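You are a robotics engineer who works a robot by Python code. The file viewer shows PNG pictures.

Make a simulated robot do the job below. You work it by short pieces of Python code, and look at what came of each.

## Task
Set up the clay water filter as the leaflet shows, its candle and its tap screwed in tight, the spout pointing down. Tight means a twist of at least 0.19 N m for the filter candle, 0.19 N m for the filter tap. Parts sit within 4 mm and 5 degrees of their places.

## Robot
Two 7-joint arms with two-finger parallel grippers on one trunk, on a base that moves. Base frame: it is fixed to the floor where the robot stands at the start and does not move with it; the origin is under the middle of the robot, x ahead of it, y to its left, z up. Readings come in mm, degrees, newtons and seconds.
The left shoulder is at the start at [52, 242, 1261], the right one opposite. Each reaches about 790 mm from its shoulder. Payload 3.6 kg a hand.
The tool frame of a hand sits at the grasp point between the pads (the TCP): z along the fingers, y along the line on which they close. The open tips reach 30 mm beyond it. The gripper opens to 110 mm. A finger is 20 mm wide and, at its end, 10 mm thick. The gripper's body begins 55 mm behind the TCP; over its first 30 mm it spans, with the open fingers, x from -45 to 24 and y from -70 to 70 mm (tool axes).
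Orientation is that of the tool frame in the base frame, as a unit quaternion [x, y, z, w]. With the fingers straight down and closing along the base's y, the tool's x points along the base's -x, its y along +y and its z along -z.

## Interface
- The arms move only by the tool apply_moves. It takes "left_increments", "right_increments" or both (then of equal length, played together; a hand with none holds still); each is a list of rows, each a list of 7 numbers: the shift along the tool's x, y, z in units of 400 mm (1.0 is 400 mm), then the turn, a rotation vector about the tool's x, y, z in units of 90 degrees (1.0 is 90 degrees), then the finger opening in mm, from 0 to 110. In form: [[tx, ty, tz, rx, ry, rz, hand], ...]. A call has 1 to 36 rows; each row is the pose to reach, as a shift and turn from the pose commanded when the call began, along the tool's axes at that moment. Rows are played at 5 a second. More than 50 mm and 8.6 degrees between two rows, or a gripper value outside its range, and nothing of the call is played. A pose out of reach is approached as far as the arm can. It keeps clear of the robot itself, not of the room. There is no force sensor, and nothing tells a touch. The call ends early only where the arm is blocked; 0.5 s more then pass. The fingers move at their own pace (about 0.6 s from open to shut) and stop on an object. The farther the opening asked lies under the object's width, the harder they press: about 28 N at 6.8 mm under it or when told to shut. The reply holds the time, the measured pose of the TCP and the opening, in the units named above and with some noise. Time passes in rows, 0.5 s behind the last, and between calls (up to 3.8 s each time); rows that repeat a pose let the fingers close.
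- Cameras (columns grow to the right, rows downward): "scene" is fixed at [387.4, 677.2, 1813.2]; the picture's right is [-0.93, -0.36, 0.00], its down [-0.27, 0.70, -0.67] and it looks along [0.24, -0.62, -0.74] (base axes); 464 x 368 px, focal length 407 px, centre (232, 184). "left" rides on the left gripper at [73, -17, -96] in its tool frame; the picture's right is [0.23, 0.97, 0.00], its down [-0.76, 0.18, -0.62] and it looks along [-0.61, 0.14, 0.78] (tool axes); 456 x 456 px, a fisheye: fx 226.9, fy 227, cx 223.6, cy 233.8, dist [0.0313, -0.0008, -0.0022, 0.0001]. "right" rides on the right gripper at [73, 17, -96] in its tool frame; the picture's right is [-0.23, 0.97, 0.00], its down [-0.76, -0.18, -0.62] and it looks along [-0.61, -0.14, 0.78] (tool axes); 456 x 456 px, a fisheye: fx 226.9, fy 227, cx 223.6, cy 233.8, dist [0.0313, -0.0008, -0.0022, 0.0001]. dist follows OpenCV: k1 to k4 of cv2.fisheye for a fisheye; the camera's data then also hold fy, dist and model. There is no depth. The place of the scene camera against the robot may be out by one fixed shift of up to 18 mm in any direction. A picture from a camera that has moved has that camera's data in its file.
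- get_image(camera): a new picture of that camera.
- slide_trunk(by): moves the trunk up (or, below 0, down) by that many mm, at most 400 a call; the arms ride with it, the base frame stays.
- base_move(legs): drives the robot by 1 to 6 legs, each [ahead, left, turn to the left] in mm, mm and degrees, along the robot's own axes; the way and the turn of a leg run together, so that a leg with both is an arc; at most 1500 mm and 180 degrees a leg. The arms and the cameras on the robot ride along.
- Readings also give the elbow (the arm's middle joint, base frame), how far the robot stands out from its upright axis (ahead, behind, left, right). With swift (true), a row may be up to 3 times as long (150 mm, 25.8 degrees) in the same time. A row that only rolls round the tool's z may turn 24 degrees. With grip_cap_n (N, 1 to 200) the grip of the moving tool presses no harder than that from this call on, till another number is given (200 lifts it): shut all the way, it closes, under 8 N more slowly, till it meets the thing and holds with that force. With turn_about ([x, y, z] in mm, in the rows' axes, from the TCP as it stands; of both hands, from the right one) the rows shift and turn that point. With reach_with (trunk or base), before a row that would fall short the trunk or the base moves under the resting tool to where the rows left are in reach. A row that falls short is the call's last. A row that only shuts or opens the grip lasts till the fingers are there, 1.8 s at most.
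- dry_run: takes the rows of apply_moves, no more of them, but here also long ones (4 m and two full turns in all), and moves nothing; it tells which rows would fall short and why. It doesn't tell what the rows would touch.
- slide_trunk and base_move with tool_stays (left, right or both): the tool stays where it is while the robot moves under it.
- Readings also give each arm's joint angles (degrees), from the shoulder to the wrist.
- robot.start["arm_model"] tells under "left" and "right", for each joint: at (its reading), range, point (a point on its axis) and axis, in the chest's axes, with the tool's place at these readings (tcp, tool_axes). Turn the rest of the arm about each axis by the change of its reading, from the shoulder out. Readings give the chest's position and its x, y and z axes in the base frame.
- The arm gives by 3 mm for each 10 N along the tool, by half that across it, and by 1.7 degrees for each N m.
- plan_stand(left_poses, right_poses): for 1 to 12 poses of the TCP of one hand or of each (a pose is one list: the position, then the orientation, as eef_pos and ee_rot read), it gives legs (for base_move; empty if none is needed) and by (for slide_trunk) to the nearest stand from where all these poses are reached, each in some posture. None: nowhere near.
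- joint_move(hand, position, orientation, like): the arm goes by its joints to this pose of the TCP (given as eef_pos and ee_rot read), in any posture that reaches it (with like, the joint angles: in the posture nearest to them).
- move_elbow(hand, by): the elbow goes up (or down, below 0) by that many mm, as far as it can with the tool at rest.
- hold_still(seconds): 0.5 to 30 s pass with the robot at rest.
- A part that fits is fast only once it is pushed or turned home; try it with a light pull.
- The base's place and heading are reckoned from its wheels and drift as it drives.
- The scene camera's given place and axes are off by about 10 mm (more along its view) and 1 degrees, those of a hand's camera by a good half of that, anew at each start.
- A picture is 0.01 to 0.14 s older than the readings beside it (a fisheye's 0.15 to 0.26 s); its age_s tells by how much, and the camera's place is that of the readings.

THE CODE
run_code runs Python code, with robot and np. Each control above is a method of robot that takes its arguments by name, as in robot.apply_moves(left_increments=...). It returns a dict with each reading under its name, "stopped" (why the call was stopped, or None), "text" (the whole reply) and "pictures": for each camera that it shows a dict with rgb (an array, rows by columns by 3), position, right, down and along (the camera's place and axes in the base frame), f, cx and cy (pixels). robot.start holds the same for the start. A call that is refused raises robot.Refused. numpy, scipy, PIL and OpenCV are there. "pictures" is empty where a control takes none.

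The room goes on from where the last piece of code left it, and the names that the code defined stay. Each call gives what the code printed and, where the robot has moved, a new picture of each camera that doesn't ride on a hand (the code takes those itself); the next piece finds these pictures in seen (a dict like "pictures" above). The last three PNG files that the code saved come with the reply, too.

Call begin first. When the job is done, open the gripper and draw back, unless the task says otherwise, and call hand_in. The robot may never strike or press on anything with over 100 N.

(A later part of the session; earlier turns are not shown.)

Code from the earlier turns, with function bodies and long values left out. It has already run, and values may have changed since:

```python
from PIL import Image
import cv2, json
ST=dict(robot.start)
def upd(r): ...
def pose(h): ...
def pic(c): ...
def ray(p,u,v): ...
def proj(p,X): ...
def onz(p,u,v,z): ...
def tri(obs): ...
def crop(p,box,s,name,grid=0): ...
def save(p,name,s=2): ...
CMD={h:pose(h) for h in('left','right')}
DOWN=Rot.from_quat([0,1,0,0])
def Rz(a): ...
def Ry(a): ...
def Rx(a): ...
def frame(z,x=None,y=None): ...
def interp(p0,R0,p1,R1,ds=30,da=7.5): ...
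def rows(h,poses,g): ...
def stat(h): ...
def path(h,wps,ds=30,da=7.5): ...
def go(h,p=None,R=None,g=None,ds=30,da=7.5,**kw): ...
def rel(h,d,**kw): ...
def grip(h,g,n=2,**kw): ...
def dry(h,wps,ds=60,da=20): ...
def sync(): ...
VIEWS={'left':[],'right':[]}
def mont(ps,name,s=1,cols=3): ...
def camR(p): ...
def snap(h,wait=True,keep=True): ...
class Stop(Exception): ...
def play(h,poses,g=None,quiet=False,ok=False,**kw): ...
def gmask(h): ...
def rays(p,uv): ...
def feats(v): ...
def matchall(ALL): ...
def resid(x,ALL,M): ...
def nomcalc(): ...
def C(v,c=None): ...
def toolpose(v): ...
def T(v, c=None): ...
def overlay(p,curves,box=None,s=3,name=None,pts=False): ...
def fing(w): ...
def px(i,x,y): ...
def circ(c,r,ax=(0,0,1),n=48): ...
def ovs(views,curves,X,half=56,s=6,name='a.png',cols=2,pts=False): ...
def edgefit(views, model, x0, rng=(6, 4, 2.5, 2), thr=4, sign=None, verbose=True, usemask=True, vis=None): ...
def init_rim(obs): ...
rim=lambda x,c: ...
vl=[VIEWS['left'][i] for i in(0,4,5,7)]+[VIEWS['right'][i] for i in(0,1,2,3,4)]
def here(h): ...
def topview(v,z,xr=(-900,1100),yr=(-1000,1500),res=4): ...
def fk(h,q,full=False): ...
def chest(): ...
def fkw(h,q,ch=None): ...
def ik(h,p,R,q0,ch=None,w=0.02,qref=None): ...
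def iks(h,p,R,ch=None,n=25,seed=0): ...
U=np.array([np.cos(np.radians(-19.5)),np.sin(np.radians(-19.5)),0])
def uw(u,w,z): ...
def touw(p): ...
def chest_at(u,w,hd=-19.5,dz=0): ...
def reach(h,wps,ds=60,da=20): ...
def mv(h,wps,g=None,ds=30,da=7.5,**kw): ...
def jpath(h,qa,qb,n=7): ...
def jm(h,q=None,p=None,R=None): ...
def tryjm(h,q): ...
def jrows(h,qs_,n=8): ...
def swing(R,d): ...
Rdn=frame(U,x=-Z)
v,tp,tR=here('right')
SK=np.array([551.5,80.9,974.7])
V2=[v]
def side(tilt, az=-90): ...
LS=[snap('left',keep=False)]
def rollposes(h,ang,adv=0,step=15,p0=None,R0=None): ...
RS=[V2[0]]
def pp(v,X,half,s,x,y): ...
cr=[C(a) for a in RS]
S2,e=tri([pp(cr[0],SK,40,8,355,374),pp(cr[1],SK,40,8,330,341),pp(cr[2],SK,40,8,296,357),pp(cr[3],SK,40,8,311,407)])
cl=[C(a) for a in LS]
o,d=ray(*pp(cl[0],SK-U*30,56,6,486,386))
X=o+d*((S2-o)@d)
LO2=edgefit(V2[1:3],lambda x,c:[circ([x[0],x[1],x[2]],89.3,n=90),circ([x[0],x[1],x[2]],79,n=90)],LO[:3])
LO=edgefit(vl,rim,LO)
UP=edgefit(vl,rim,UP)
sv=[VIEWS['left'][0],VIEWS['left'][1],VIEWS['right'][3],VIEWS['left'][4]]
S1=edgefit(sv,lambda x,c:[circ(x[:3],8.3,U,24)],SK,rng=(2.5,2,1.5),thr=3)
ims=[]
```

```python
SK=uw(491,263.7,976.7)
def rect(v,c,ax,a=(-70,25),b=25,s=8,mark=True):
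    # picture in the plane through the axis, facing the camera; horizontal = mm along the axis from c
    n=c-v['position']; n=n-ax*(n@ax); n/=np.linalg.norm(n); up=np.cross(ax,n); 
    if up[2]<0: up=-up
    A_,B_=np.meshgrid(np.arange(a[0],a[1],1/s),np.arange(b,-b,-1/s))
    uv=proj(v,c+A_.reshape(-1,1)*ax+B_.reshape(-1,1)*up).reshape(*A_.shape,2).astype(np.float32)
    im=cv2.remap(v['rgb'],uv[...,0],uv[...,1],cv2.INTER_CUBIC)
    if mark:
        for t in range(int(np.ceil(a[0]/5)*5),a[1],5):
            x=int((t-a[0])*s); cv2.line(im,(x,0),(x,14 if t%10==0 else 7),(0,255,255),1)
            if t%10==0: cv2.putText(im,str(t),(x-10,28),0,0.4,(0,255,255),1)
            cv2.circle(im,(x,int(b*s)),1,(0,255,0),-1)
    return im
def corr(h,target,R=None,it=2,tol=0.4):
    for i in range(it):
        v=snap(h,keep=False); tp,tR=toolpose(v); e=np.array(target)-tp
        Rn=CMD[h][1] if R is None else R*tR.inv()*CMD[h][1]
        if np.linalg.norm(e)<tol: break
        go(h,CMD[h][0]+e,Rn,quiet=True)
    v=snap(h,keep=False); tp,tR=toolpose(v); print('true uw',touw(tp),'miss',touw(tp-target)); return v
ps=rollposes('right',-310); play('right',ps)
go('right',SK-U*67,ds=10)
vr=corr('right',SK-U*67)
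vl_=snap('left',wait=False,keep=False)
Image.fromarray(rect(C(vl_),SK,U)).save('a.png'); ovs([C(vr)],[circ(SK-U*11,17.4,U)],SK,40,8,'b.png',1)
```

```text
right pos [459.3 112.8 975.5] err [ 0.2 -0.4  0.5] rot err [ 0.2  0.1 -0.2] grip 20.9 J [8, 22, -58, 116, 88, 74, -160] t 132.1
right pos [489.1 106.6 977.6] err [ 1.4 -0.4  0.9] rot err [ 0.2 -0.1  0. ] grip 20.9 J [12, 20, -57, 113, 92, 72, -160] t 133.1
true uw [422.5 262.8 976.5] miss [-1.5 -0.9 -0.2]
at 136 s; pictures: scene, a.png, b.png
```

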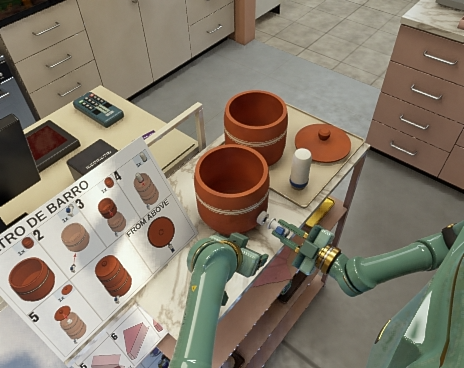

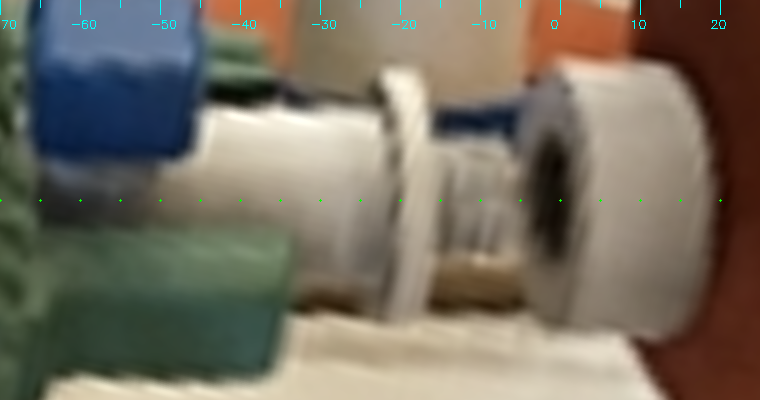

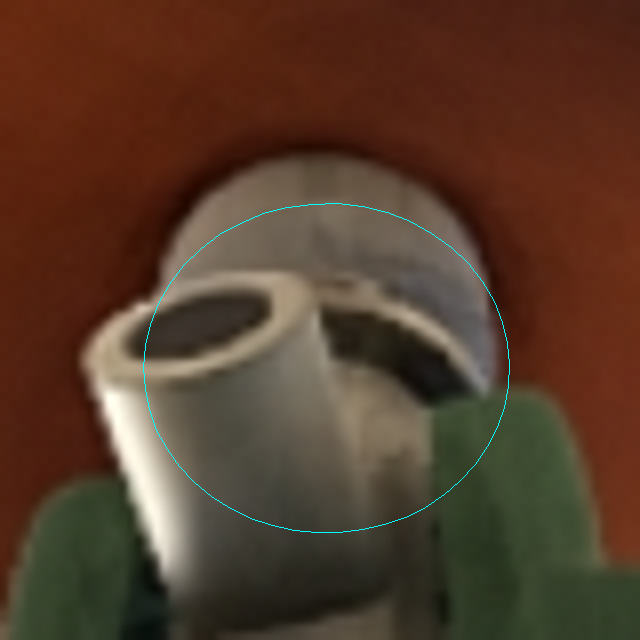

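```python
print(touw(CMD['right'][0]))
Rt0=Rdn*Rz(-40)
ims=[]
def tapview(lbl=''):
    upd(robot.hold_still(seconds=0.5))
    a=snap('left',wait=False,keep=False); b=snap('right',wait=False,keep=False); tp,tR=toolpose(b)
    for k in('position','right','down','along'): a[k]=vl_[k]
    im=rect(C(a),SK,U,(-45,25),21,6); cv2.putText(im,lbl,(5,245),0,0.6,(255,255,0),2)
    print(lbl,'cmd',touw(CMD['right'][0]),'err',touw(tp-CMD['right'][0]),touw(pose('right')[0]-CMD['right'][0]),'rot',np.round(touw((tR*CMD['right'][1].inv()).as_rotvec(degrees=True)),2).tolist(),'g',ST['right_grip_width'],'J7',ST['right_joint angles'][6])
    return im
for u in(425,429,431,433):
    go('right',uw(u,263.8,976.2),Rt0,ds=1.5,quiet=True); ims.append(tapview(str(u)))
mont(ims,'a.png',cols=2)
```

```text
[422.9 262.9 975.5]
425 cmd [425.  263.8 976.2] err [-1.5  0.7  0.3] [-1.5 -1.8 -0.2] rot [0.25, -0.15, -0.03] g 20.9 J7 -159.7
429 cmd [429.  263.8 976.2] err [-0.6 -0.3  1.3] [-0.9 -0.9  0.8] rot [0.22, -0.09, 0.02] g 20.9 J7 -159.5
431 cmd [431.  263.8 976.2] err [-0.5 -0.4  0.4] [-0.5 -1.  -0.2] rot [0.27, -0.03, -0.11] g 20.9 J7 -159.5
433 cmd [433.  263.8 976.2] err [-2.2 -0.8 -0.2] [-1.2 -1.4 -0.6] rot [0.22, 0.03, 0.02] g 20.9 J7 -159.4
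at 140 s; pictures: scene, a.png
```

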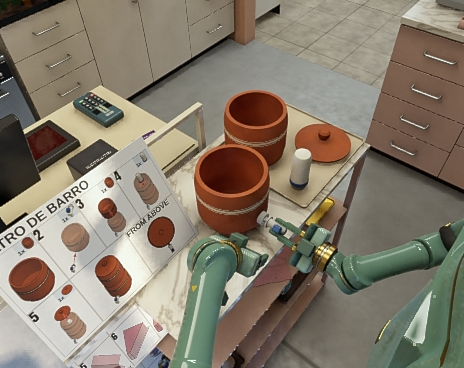

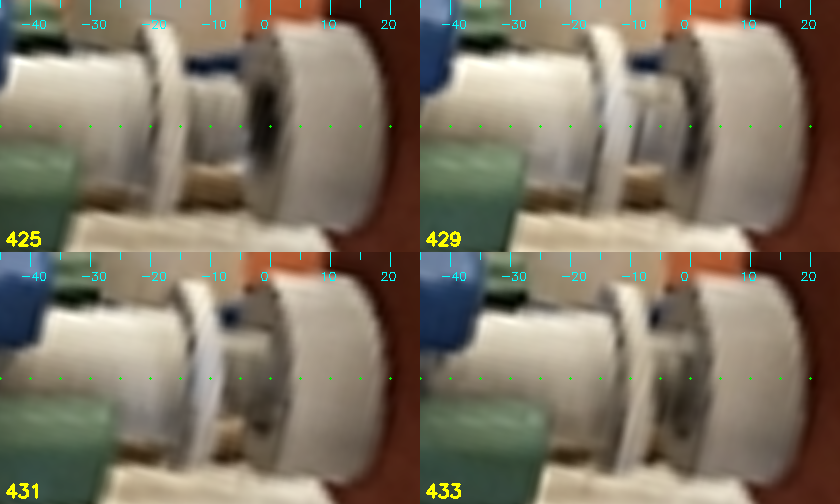

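```python
def shift1(a,b,box):
    x0,x1,y0,y1=box
    t=cv2.cvtColor(a,cv2.COLOR_RGB2GRAY)[y0:y1,x0:x1]; g=cv2.cvtColor(b,cv2.COLOR_RGB2GRAY)
    ya=max(0,y0-10); m=cv2.matchTemplate(g[ya:y1+10],t,cv2.TM_CCOEFF_NORMED); j,i=np.unravel_index(m.argmax(),m.shape)
    return np.array([(i-x0)/6,-(j+ya-y0)/6]),round(float(m.max()),2)
REF=ims[0]
def trk(im): print('   flange',shift1(REF,im,(125,182,32,215)),'socket',shift1(REF,im,(300,405,32,235)))
for im in ims: trk(im)
ims=[]
for u in(434,435):
    go('right',uw(u,263.8,976.2),Rt0,ds=1.5,quiet=True); ims.append(tapview(str(u))); trk(ims[-1])
mont(ims,'a.png',cols=2)
```

```text
flange (array([0., 0.]), 1.0) socket (array([0., 0.]), 1.0)
   flange (array([ 4.2, -0.3]), 0.95) socket (array([0., 0.]), 1.0)
   flange (array([ 6. , -0.3]), 0.98) socket (array([0., 0.]), 1.0)
   flange (array([ 7.7, -0.5]), 0.95) socket (array([0., 0.]), 1.0)
434 cmd [434.  263.8 976.2] err [-3.1 -0.7 -0.1] [-2.2 -1.4 -0.7] rot [0.22, 0.01, -0.02] g 20.9 J7 -159.4
   flange (array([ 8.3, -1. ]), 0.96) socket (array([ 0.7, -0.3]), 0.99)
435 cmd [435.  263.8 976.2] err [-4.1 -0.6 -0.2] [-3.2 -1.3 -0.7] rot [0.22, -0.0, -0.03] g 20.9 J7 -159.4
   flange (array([ 8.7, -1.2]), 0.95) socket (array([ 0.8, -0.3]), 0.99)
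at 142 s; pictures: scene, a.png
```

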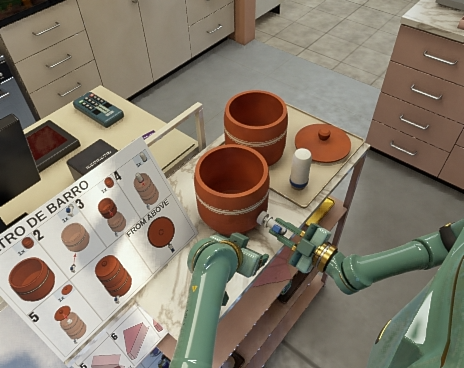

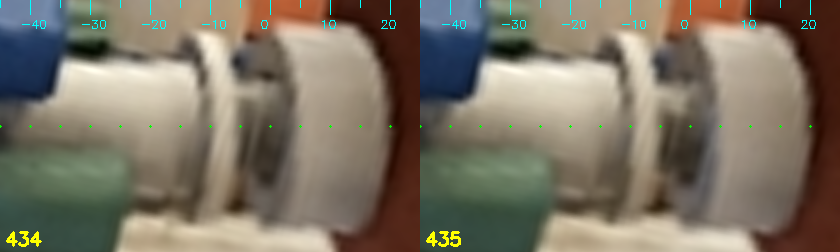

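```python
ANG=-40.; UC=435.
def turn(da,du=0,step=12):
    global ANG,UC
    n=max(1,int(np.ceil(abs(da)/step)))
    ps=[(uw(UC+du*i/n,WC,ZC),Rdn*Rz(ANG+da*i/n)) for i in range(1,n+1)]
    ANG+=da;UC+=du; play('right',ps,quiet=True)
WC,ZC=263.8,976.2
ims=[]
for k in range(4):
    turn(40,-0.5 if k==0 else 0); ims.append(tapview('%d'%ANG)); trk(ims[-1])
mont(ims,'a.png',cols=2)
```

```text
0 cmd [434.5 263.8 976.2] err [-2.4 -0.7 -0.3] [-2.2 -1.4 -0.7] rot [-0.19, 0.11, -0.11] g 20.9 J7 -119.8
   flange (array([ 8.7, -0.8]), 0.96) socket (array([0.5, 0. ]), 0.99)
40 cmd [434.5 263.8 976.2] err [-2.6  0.2 -1.2] [-1.1 -0.6 -0.2] rot [0.0, 0.15, -0.08] g 20.9 J7 -79.6
   flange (array([ 9. , -0.5]), 0.96) socket (array([ 0.7, -0.2]), 0.99)
80 cmd [434.5 263.8 976.2] err [-2.2 -0.8 -0.8] [-0.7 -0.4  0.2] rot [-0.04, -0.02, -0.03] g 20.9 J7 -39.8
   flange (array([ 9.5, -0.8]), 0.93) socket (array([0.7, 0. ]), 0.99)
120 cmd [434.5 263.8 976.2] err [-2.1 -0.3 -0.3] [-1.9 -0.5 -0.6] rot [0.05, 0.09, 0.06] g 20.9 J7 0.0
   flange (array([ 9.3, -0.5]), 0.95) socket (array([0.2, 0.2]), 1.0)
at 149 s; pictures: scene, a.png
```

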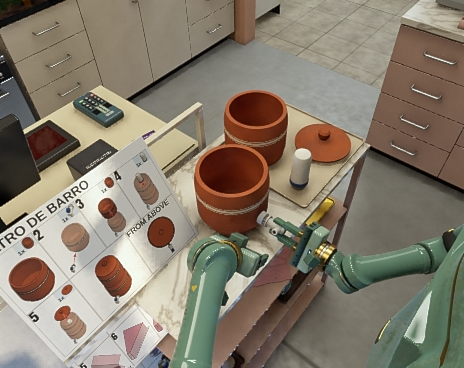

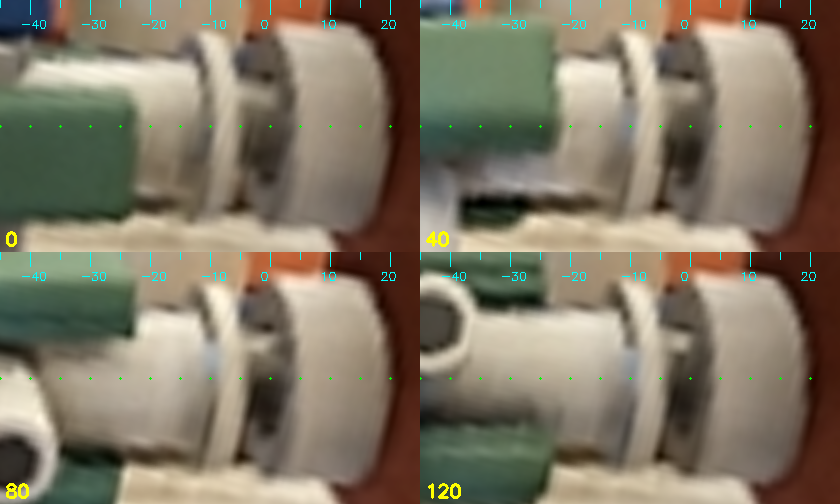

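```python
ims=[]
for da in (75,75):
    turn(da,0.5); ims.append(tapview('%d'%ANG)); trk(ims[-1])
vr=snap('right',wait=False,keep=False)
mont(ims,'a.png',cols=2); overlay(C(vr),[],(150,120,300,290),4,'b.png')
```

```text
195 cmd [435.  263.8 976.2] err [-1.4  1.2 -0.8] [-0.3 -1.1  0. ] rot [0.16, 0.01, 0.02] g 20.9 J7 75.0
   flange (array([10.5, -0.5]), 0.97) socket (array([0.8, 0. ]), 0.99)
270 cmd [435.5 263.8 976.2] err [-0.6  0.7  0. ] [-0.2 -1.2 -0.5] rot [0.24, -0.05, -0.11] g 20.9 J7 150.1
   flange (array([11. , -0.7]), 0.94) socket (array([0.7, 0. ]), 0.99)
at 153 s; pictures: scene, a.png, b.png
```

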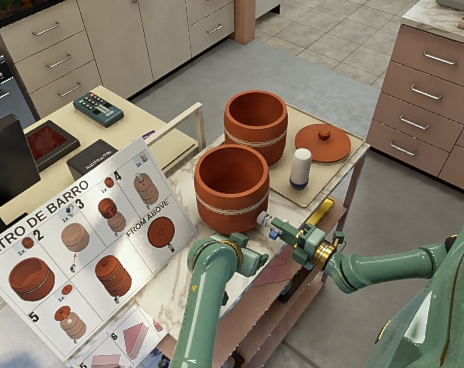

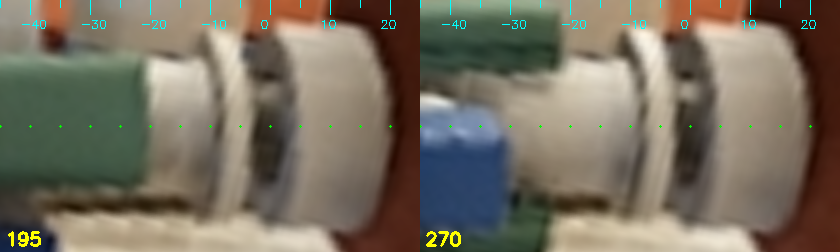

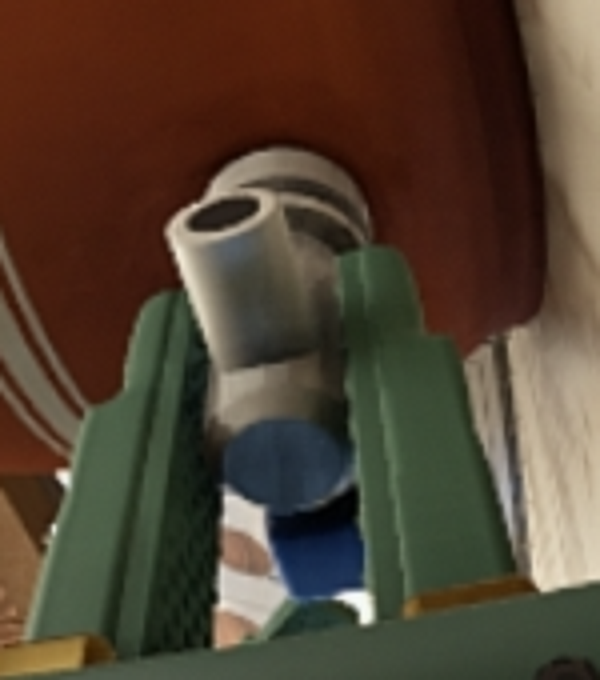

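```python
ims=[]
turn(0,-2.5); ims.append(tapview('pull')); trk(ims[-1])
turn(0,2.2); ims.append(tapview('back')); trk(ims[-1])
print(reach('right',[(uw(UC-40,WC,ZC),None),(None,Rdn*Rz(180)),(None,Rdn*Rz(90))]))
mont(ims,'a.png',cols=2)
```

```text
pull cmd [433.  263.8 976.2] err [1.9 0.6 0. ] [ 2.4 -1.3 -0.5] rot [0.2, -0.06, -0.09] g 20.9 J7 150.1
   flange (array([10.5, -0.3]), 0.96) socket (array([0., 0.]), 1.0)
back cmd [435.2 263.8 976.2] err [-0.2  0.7 -0. ] [ 0.1 -1.2 -0.5] rot [0.18, -0.07, -0.12] g 20.9 J7 150.1
   flange (array([11.3, -1. ]), 0.93) socket (array([0.8, 0. ]), 0.99)
right hand would fall short: row 11 (row 11: joint 6, 7 at its end (1 is at the shoulder); short by 2.0 mm and 146.0 degrees; another posture of the arm reaches the last pose; with reach_with the robot looks for a place from which the rows are in reach)
False
at 155 s; pictures: scene, a.png
```

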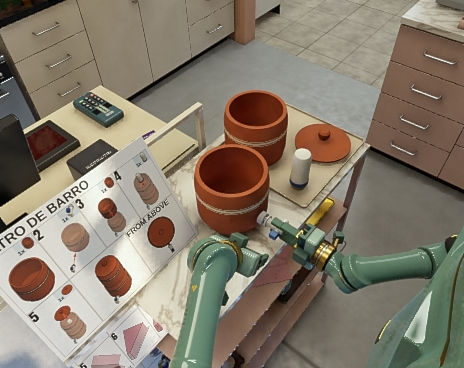

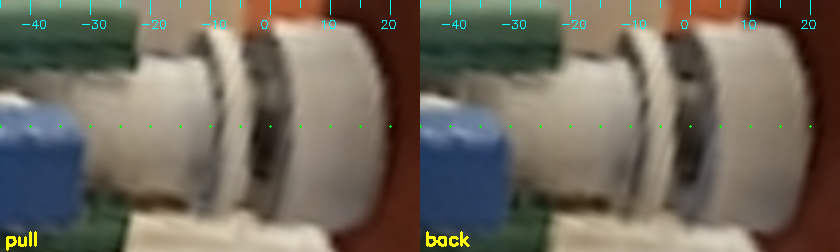

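```python
TH=270.
grip('right',42,3,quiet=True)
turn(0,0); go('right',uw(UC-40,WC,ZC),ds=14,quiet=True); UC-=40
va=snap('right',keep=False)
turn(-180,0,step=20)
vb=snap('right',keep=False)
go('right',uw(UC+40,WC,ZC),ds=14,quiet=True); UC+=40
vc=snap('right',keep=False); stat('right')
im=tapview('open'); trk(im)
mont([overlay(C(v),[],(150,120,300,290),3) for v in(va,vb,vc)],'a.png')
```

```text
right pos [498.5 102.8 977.3] err [ 0.2 -0.6  1.1] rot err [-0.   0.1 -0.1] grip 42.0 J [6, 14, -48, 112, 94, 61, -31] t 162.8
open cmd [435.2 263.8 976.2] err [-0.6  0.1  0.8] [ 0.3 -0.5  1.1] rot [-0.0, 0.06, -0.11] g 42.0 J7 -31.0
   flange (array([10.8, -0.5]), 0.94) socket (array([0.5, 0. ]), 1.0)
at 163 s; pictures: scene, a.png
```

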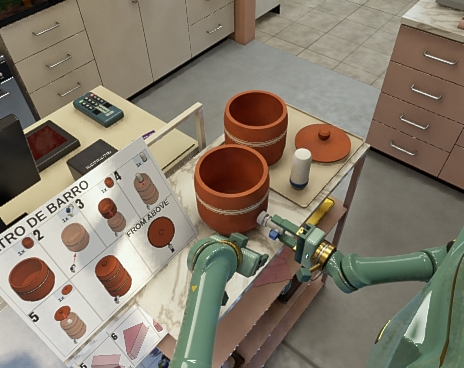

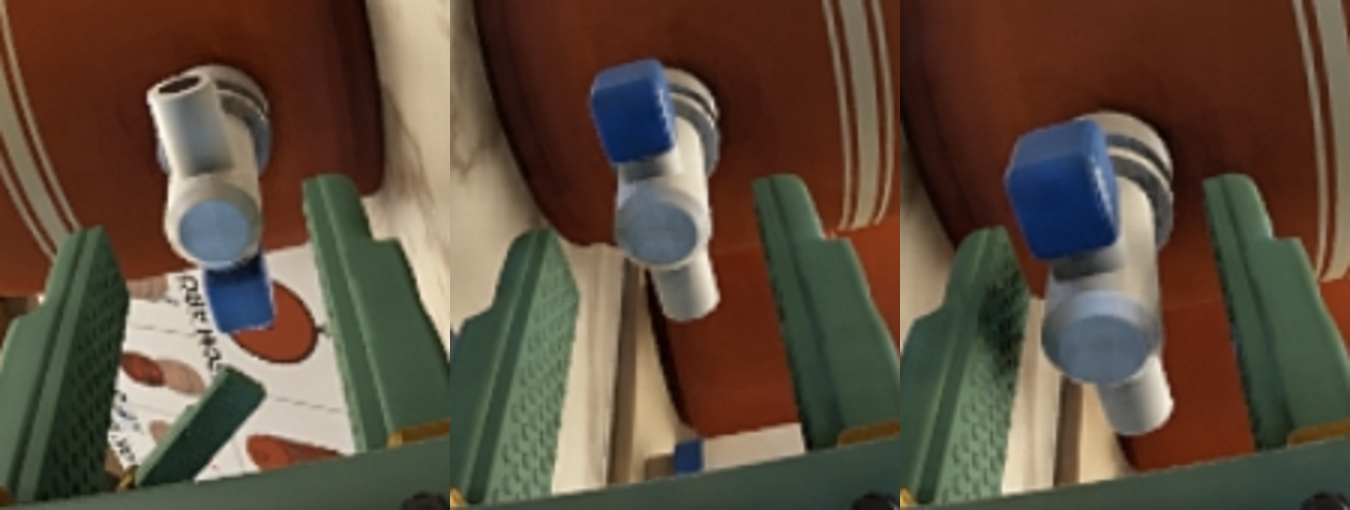

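```python
ZC=975.7
PITCH=2.8
def regrip():
    global UC
    grip('right',42,3,quiet=True)
    go('right',uw(UC-40,WC,ZC),ds=14,quiet=True); UC-=40
    turn(-180,0,step=20)
    go('right',uw(UC+40,WC,ZC),ds=14,quiet=True); UC+=40
def close_(): grip('right',28,1,quiet=True); grip('right',0,3,quiet=True)
def stroke(das):
    global TH
    for da in das:
        turn(da,PITCH*da/360); TH+=da; ims.append(tapview('%d'%TH)); trk(ims[-1])
        ims2.append(overlay(C(snap('right',wait=False,keep=False)),[],(150,120,300,290),3))
ims=[];ims2=[]
close_(); stroke([90,90]); regrip(); close_(); stroke([90,90])
mont(ims,'a.png',cols=2); mont(ims2,'b.png',cols=4,s=0.7)
```

```text
360 cmd [435.9 263.8 975.7] err [-1.5  0.5  0.1] [ 0.  -0.5 -0.4] rot [0.24, 0.01, 0.02] g 21.0 J7 59.8
   flange (array([11.5, -0.7]), 0.96) socket (array([0.3, 0. ]), 1.0)
450 cmd [436.6 263.8 975.7] err [-0.9  1.2 -0. ] [-0.2 -0.5  0.6] rot [0.03, 0.0, 0.16] g 21.0 J7 149.2
   flange (array([11.8, -0.7]), 0.93) socket (array([-0.2,  0.2]), 1.0)
540 cmd [437.3 263.8 975.7] err [-0.7  0.8  0.3] [-0.4  0.2 -0.1] rot [0.06, -0.15, -0.21] g 20.7 J7 59.4
   flange (array([13. , -0.8]), 0.93) socket (array([0.2, 0. ]), 1.0)
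630 cmd [438.  263.8 975.7] err [-0.8  1.5  1.4] [-0.2  0.4  0.3] rot [0.22, -0.05, -0.19] g 20.7 J7 148.7
   flange (array([13.8, -0.8]), 0.91) socket (array([0.3, 0. ]), 1.0)
at 182 s; pictures: scene, a.png, b.png
```

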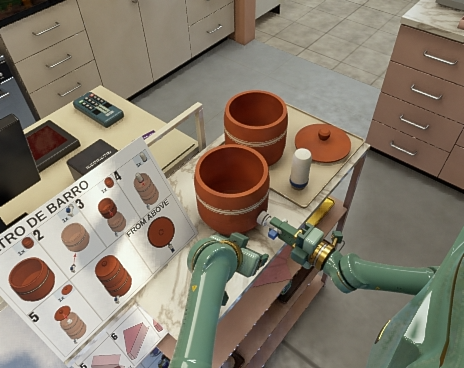

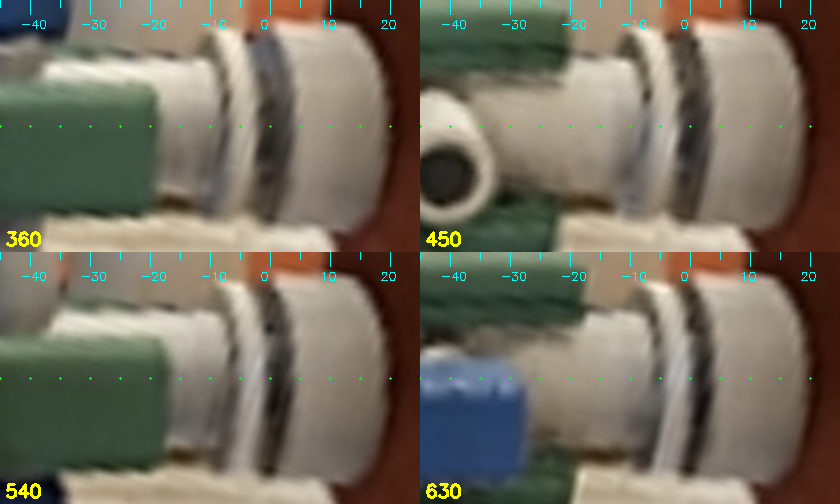

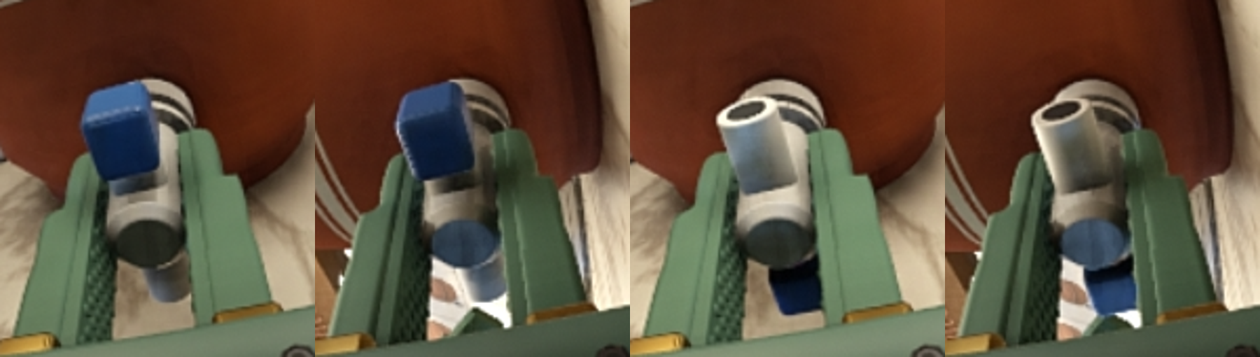

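```python
PITCH=3.0
ims=[];ims2=[]
regrip(); close_(); stroke([60,30,45,45]); 
mont(ims,'a.png',cols=2); mont(ims2,'b.png',cols=4,s=0.7)
```

```text
690 cmd [438.5 263.8 975.7] err [ 0.3 -1.2 -0.5] [-0.7 -0.4 -0.1] rot [0.05, -0.05, -0.12] g 21.0 J7 28.2
   flange (array([14.2, -0.7]), 0.93) socket (array([0., 0.]), 1.0)
720 cmd [438.7 263.8 975.7] err [-0.3  0.6 -0.7] [ 0.5 -0.5  0.9] rot [0.21, 0.03, -0.15] g 21.0 J7 58.0
   flange (array([14.5, -0.8]), 0.94) socket (array([0.2, 0. ]), 1.0)
765 cmd [439.1 263.8 975.7] err [-0.9  1.5  0.9] [ 0.6 -0.4  1. ] rot [0.1, 0.15, -0.12] g 21.0 J7 102.2
   flange (array([14.8, -1. ]), 0.95) socket (array([0., 0.]), 1.0)
810 cmd [439.5 263.8 975.7] err [-1.2  0.2  0.1] [-0.9  0.3 -0.9] rot [0.22, -0.02, -0.01] g 21.0 J7 147.3
   flange (array([15.5, -1. ]), 0.89) socket (array([0.3, 0. ]), 1.0)
at 196 s; pictures: scene, a.png, b.png
```

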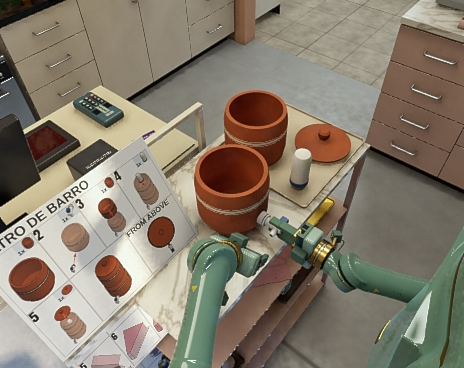

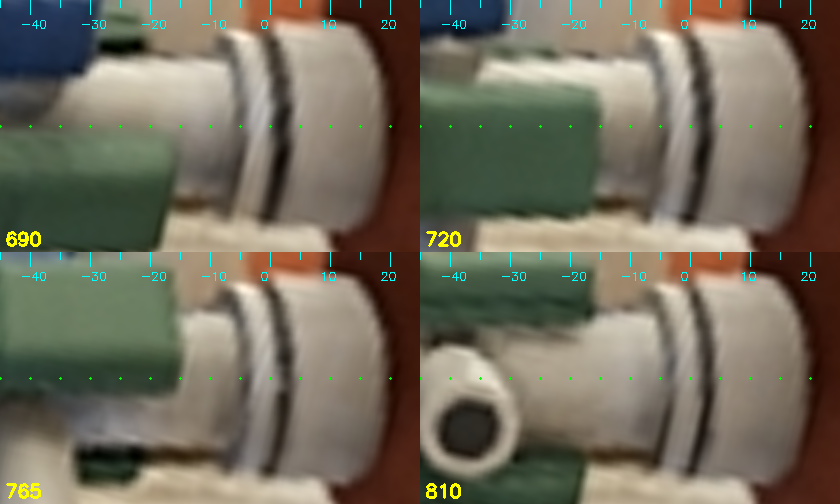

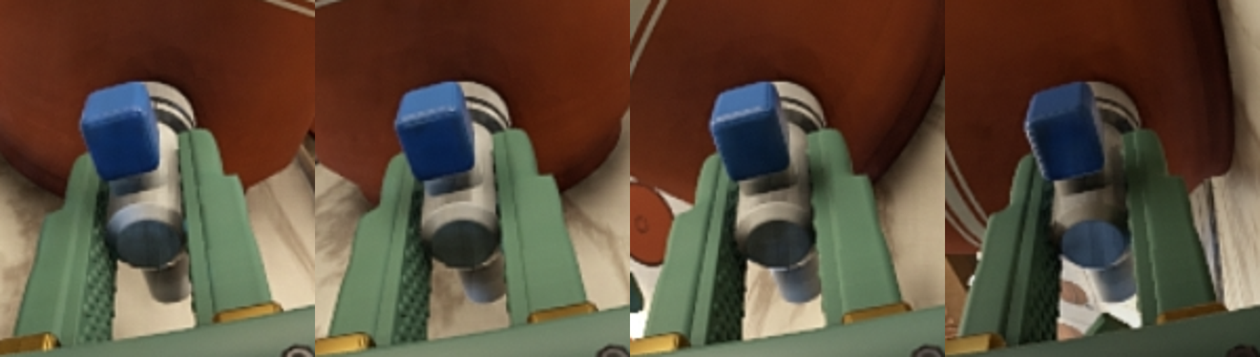

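```python
ims=[];ims2=[]
regrip(); stat('right'); print(touw(np.array(ST['right_elbow'])))
close_(); stroke([60,40,40,40]); 
mont(ims,'a.png',cols=2); mont(ims2,'b.png',cols=4,s=0.7)
```

```text
right pos [501.2 102.1 977. ] err [-1.1  0.1  1.3] rot err [ 0.1 -0.2 -0.1] grip 41.9 J [-6, -2, -30, 111, 94, 35, -32] t 202.3
[ -3.3 124.6 947.8]
870 cmd [440.  263.8 975.7] err [-0.7  1.5 -0.6] [-0.1 -0.4  1.6] rot [0.08, -0.01, 0.1] g 20.9 J7 27.4
   flange (array([15.7, -0.8]), 0.92) socket (array([0., 0.]), 1.0)
910 cmd [440.3 263.8 975.7] err [-0.5 -1.  -1.1] [-0.1 -0.3  1.6] rot [0.08, 0.01, 0.04] g 20.9 J7 67.6
   flange (array([16.2, -0.8]), 0.91) socket (array([0.2, 0. ]), 1.0)
950 cmd [440.7 263.8 975.7] err [-0.3  1.5 -0.4] [ 0.4 -0.5  0. ] rot [0.2, 0.07, 0.05] g 20.9 J7 107.2
   flange (array([16.7, -0.8]), 0.92) socket (array([0.3, 0. ]), 0.99)
990 cmd [441.  263.8 975.7] err [-0.3  1.1  0.6] [ 0.4 -0.4  0.1] rot [-0.2, -0.12, -0.07] g 20.9 J7 147.2
   flange (array([17. , -0.8]), 0.92) socket (array([0.3, 0. ]), 0.99)
at 211 s; pictures: scene, a.png, b.png
```

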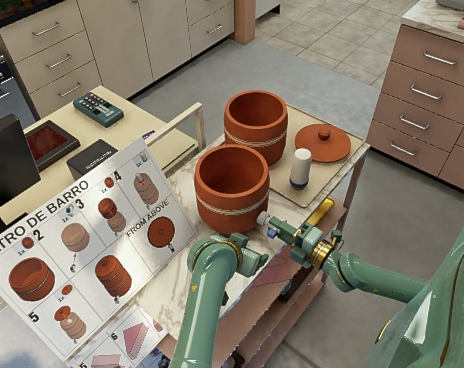

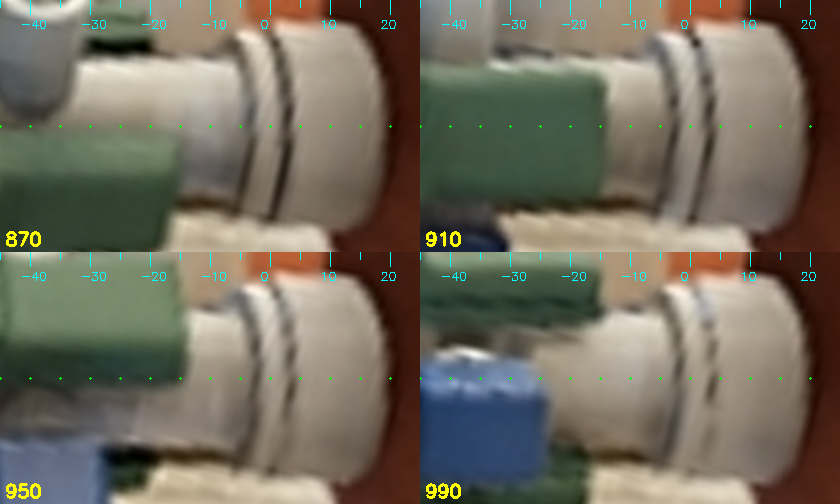

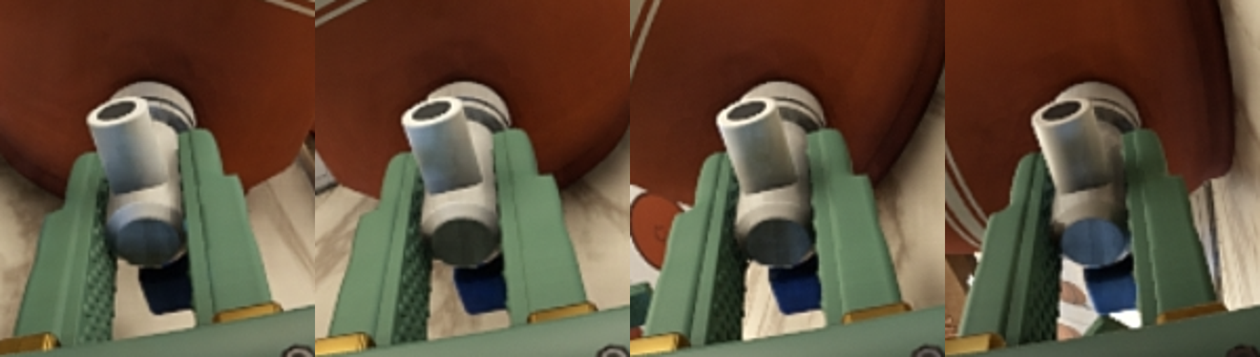

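```python
ims=[];ims2=[]
regrip()
ims.append(tapview('open'));ims2.append(overlay(C(snap('right',wait=False,keep=False)),[],(150,120,300,290),3))
close_(); stroke([0,10,10]); 
mont(ims,'a.png',cols=2); mont(ims2,'b.png',cols=4,s=0.8)
```

```text
open cmd [441.  263.8 975.7] err [-1.9 -0.2  1.1] [ 0.2 -0.1  1.3] rot [0.04, -0.09, 0.11] g 41.8 J7 -32.7
990 cmd [441.  263.8 975.7] err [-2.  -0.8  0.6] [ 0.1 -0.5  0.9] rot [0.01, -0.06, 0.15] g 21.1 J7 -32.7
   flange (array([16.7, -0.8]), 0.92) socket (array([0., 0.]), 1.0)
1000 cmd [441.1 263.8 975.7] err [-0.6 -0.3 -1.5] [ 0.1 -0.5  0.9] rot [-0.25, -0.0, 0.15] g 21.1 J7 -22.9
   flange (array([16.8, -0.8]), 0.92) socket (array([0., 0.]), 1.0)
1010 cmd [441.2 263.8 975.7] err [-1.9 -0.4 -0.6] [ 0.1 -0.2  0.9] rot [0.09, 0.02, 0.05] g 21.1 J7 -12.8
   flange (array([16.7, -0.7]), 0.94) socket (array([0., 0.]), 1.0)
at 223 s; pictures: scene, a.png, b.png
```

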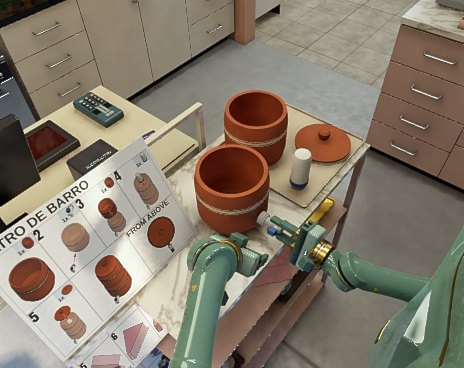

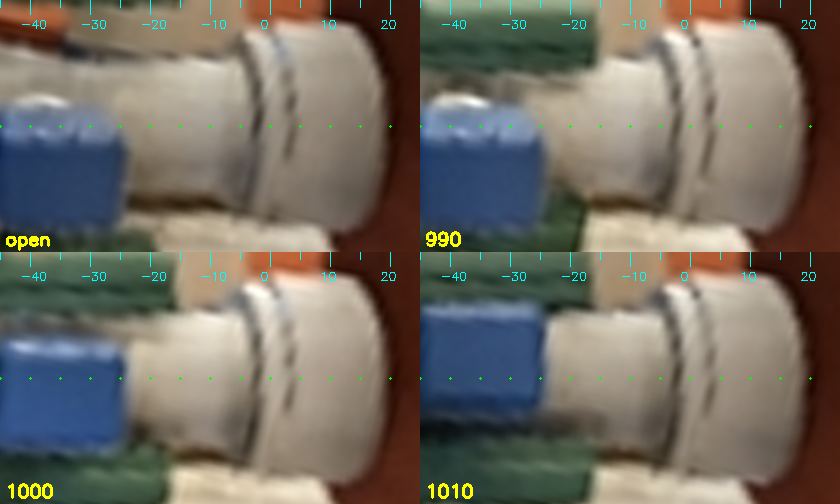

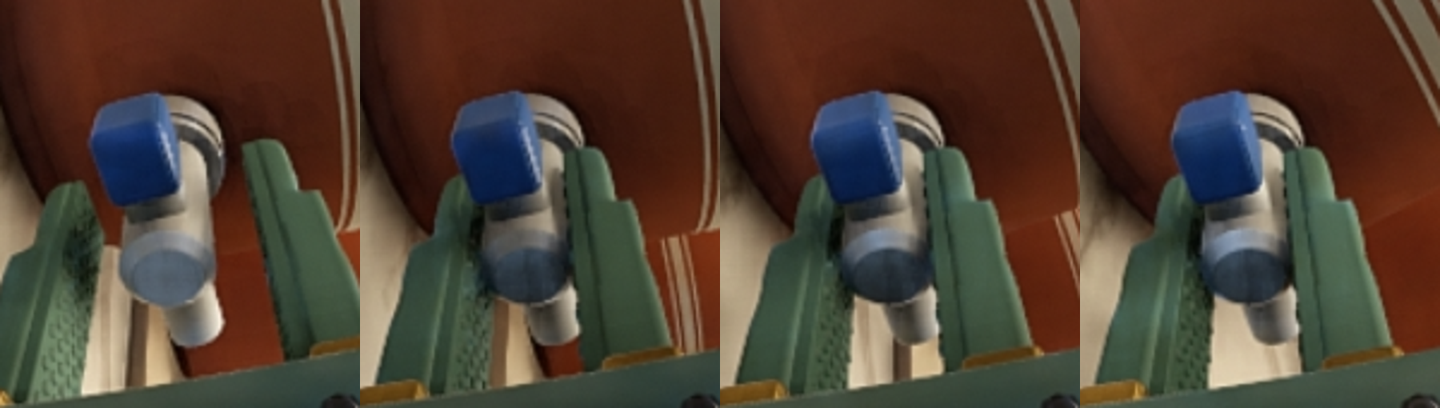

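```python
def levershift(a,b,box=(112,232,112,260)):
    x0,x1,y0,y1=box
    f=lambda im:(lambda m:(m[...,2]-m[...,0])/(m.sum(-1)+30))(im.astype(np.float32))
    out=[]
    for im in(a,b):
        m=(f(im)>0.22).astype(np.uint8); m[270:]=0; n,lab,st,cen=cv2.connectedComponentsWithStats(m); k=1+st[1:,4].argmax(); out.append(cen[k]/3)
    return out[1]-out[0]
LREF=ims2[1]
def stroke(das):
    global TH
    for da in das:
        turn(da,PITCH*da/360,step=5); TH+=da; ims.append(tapview('%d'%TH))
        ims2.append(overlay(C(snap('right',wait=False,keep=False)),[],(150,120,300,290),3))
        print('    ee rot',np.round(touw((pose('right')[1]*CMD['right'][1].inv()).as_rotvec(degrees=True)),2).tolist(),'lever px',levershift(LREF,ims2[-1]), 'J',ST['right_joint angles'])
ims=[];ims2=[]
stroke([15,15,10,10])
mont(ims,'a.png',cols=2); mont(ims2,'b.png',cols=4,s=0.8)
```

```text
1025 cmd [441.3 263.8 975.7] err [-0.4  0.4 -0.6] [-0.8 -0.2 -0.7] rot [-0.08, -0.0, -0.14] g 21.1 J7 2.1
    ee rot [-0.21, -0.07, -0.13] lever px [ 0.5 -1.9] J [-5.9, -2.2, -29.9, 110.4, 94.5, 34.7, 2.1]
1040 cmd [441.4 263.8 975.7] err [-1.  -0.4  0.3] [-0.8  0.  -0.7] rot [-0.48, -0.03, -0.23] g 21.1 J7 17.3
    ee rot [-0.55, -0.07, -0.18] lever px [ 0.2 -2.5] J [-5.4, -1.4, -30.6, 110.2, 94.1, 35.8, 17.3]
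1050 cmd [441.5 263.8 975.7] err [-0.5  1.5 -1.4] [-0.8  0.4 -0.3] rot [-0.79, 0.1, -0.24] g 20.9 J7 26.9
    ee rot [-0.68, -0.03, 0.02] lever px [-5.6  0.7] J [-5.6, -1.8, -30.4, 110.2, 94.1, 35.4, 26.9]
1060 cmd [441.6 263.8 975.7] err [-2.   2.  -0.6] [-0.9  0.5 -0.2] rot [-1.19, -0.25, -0.12] g 21.3 J7 36.7
    ee rot [-1.14, -0.16, -0.02] lever px [-11.5   3.5] J [-5.8, -2.2, -30.0, 110.1, 93.8, 34.8, 36.7]
at 228 s; pictures: scene, a.png, b.png
```

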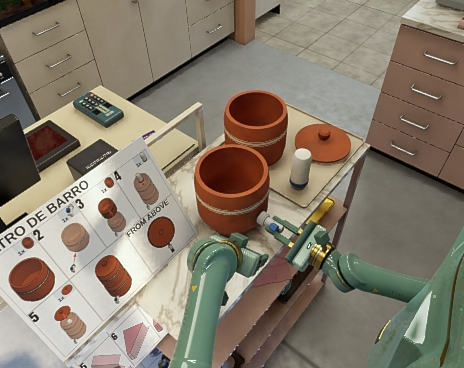

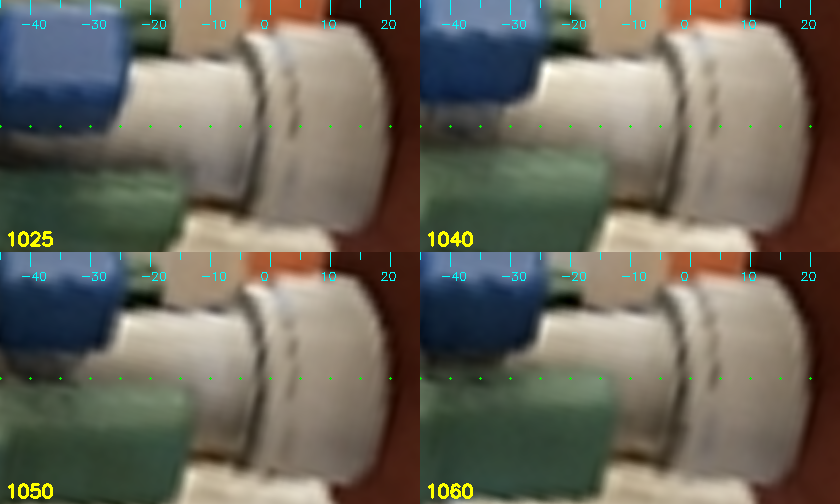

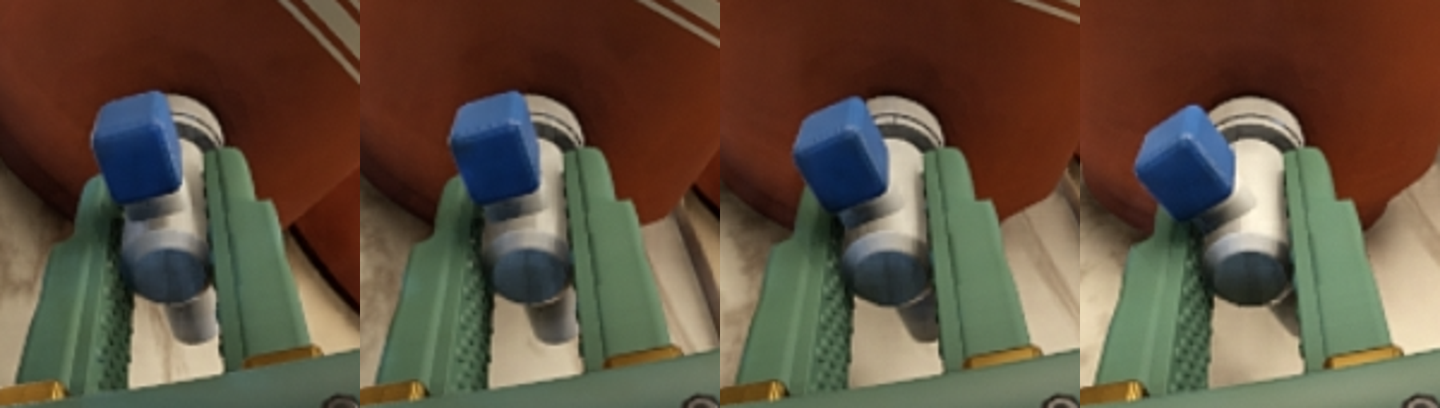

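```python
ims=[];ims2=[]
turn(-3,0); grip('right',42,3,quiet=True)
turn(141-ANG,-0.3); TH=1041
stroke([0]); close_(); stroke([0,-5,-10,-15,-150])
mont(ims,'a.png',cols=3); mont(ims2,'b.png',cols=6,s=0.5)
```

```text
1041 cmd [441.3 263.8 975.7] err [-0.6  0.1 -1.9] [2.2 0.3 0. ] rot [0.21, 0.03, -0.18] g 42.1 J7 19.2
    ee rot [0.11, -0.04, -0.17] lever px [-0.8 -4.1] J [-5.1, -1.2, -30.7, 110.0, 94.0, 36.1, 19.2]
1041 cmd [441.3 263.8 975.7] err [-0.3  0.1 -2.1] [ 2.4  0.3 -0.1] rot [0.19, 0.08, -0.21] g 21.0 J7 19.1
    ee rot [0.07, 0.03, -0.21] lever px [-0.8 -4. ] J [-5.1, -1.2, -30.8, 110.0, 94.0, 36.2, 19.1]
1036 cmd [441.2 263.8 975.7] err [ 0.4  0.7 -1.4] [ 2.5  0.2 -0.1] rot [0.72, 0.04, -0.2] g 21.0 J7 14.6
    ee rot [0.63, -0.04, -0.2] lever px [-1.  -4.2] J [-5.0, -0.9, -31.0, 110.0, 94.1, 36.5, 14.6]
1026 cmd [441.2 263.8 975.7] err [ 0.2  0.  -0.8] [2.4 0.  0.1] rot [0.3, 0.03, -0.23] g 21.0 J7 4.2
    ee rot [0.32, 0.01, -0.13] lever px [-0.7 -3.2] J [-4.7, -0.5, -31.4, 110.1, 94.0, 37.2, 4.2]
1011 cmd [441.  263.8 975.7] err [ 0.5 -0.7 -2.4] [2.3 0.  0.4] rot [0.06, 0.15, -0.21] g 21.0 J7 -11.1
    ee rot [0.12, -0.01, -0.24] lever px [-0.7 -3.8] J [-4.3, 0.4, -32.1, 110.2, 94.3, 38.3, -11.1]
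861 cmd [439.8 263.8 975.7] err [0.7 1.7 2.4] [-0.2  1.   1.6] rot [-0.2, -0.11, -0.13] g 21.0 J7 -160.7
    ee rot [-0.33, -0.09, -0.1] lever px [0.8 1.7] J [-0.6, 5.6, -37.6, 110.4, 93.7, 46.6, -160.7]
at 245 s; pictures: scene, a.png, b.png
```

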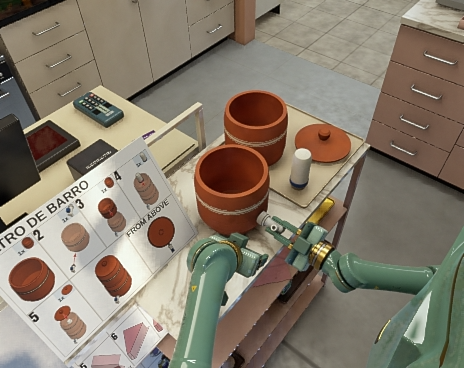

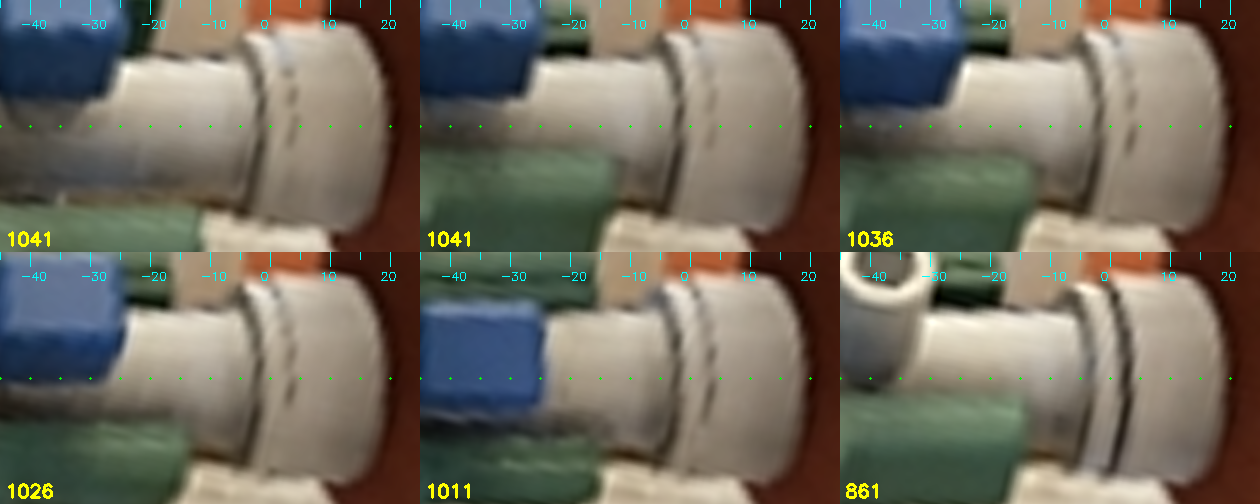

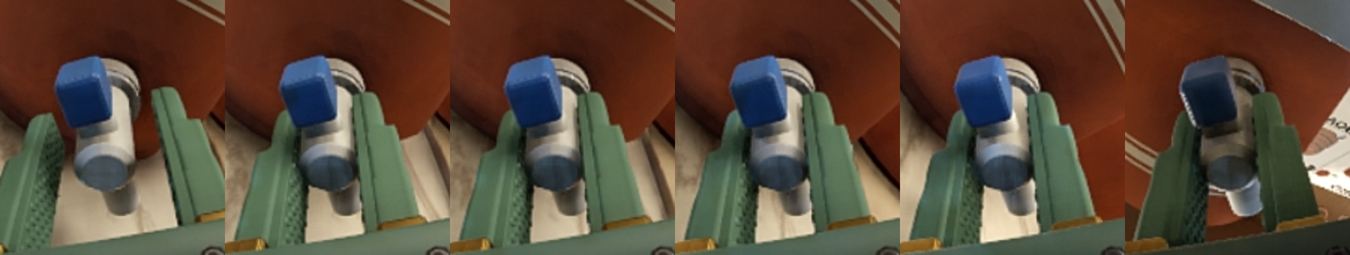

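```python
def regrip(a=-180):
    global UC
    grip('right',42,3,quiet=True)
    go('right',uw(UC-40,WC,ZC),ds=14,quiet=True); UC-=40
    turn(a,0,step=20)
    go('right',uw(UC+40,WC,ZC),ds=14,quiet=True); UC+=40
def stroke(das,step=12):
    global TH
    for da in das:
        turn(da,PITCH*da/360,step=step); TH+=da; ims.append(tapview('%d'%TH))
        ims2.append(overlay(C(snap('right',wait=False,keep=False)),[],(150,120,300,290),3))
        print('    ee rot',np.round(touw((pose('right')[1]*CMD['right'][1].inv()).as_rotvec(degrees=True)),2).tolist(),'J',np.round(ST['right_joint angles']),end=''); trk(ims[-1])
ims=[];ims2=[]
for k in range(4):
    regrip(180); close_(); stroke([-180])
mont(ims,'a.png',cols=2); mont(ims2,'b.png',cols=4,s=0.7)
```

```text
681 cmd [438.3 263.8 975.7] err [-0.3  0.4 -0.6] [-1.  -0.4  0.1] rot [0.27, -0.06, -0.11] g 20.7 J7 -159.4
    ee rot [0.27, 0.07, -0.2] J [   4.   12.  -44.  111.   94.   56. -159.]   flange (array([13.8, -0.8]), 0.92) socket (array([0., 0.]), 1.0)
501 cmd [436.8 263.8 975.7] err [0.4 2.2 1.5] [ 1.3 -0.4  0.6] rot [-0.25, -0.16, -0.05] g 20.9 J7 -159.5
    ee rot [-0.33, -0.09, -0.1] J [   8.   15.  -49.  111.   93.   62. -160.]   flange (array([12.3, -0.8]), 0.93) socket (array([0., 0.]), 1.0)
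321 cmd [435.3 263.8 975.7] err [-0.5  2.3  1.7] [0.4 1.  1.9] rot [-0.28, -0.14, -0.12] g 20.8 J7 -159.2
    ee rot [-0.33, -0.09, -0.1] J [  13.   19.  -56.  111.   93.   70. -159.]   flange (array([10.7, -0.5]), 0.96) socket (array([-0.2,  0. ]), 1.0)
141 cmd [433.8 263.8 975.7] err [-1.2  0.7  2. ] [-0.   0.2  0.8] rot [-0.1, -0.24, 0.01] g 20.9 J7 -158.7
    ee rot [-0.14, -0.13, -0.07] J [  18.   22.  -62.  112.   93.   77. -159.]   flange (array([ 9. , -0.5]), 0.96) socket (array([-0.2,  0. ]), 1.0)
at 292 s; pictures: scene, a.png, b.png
```

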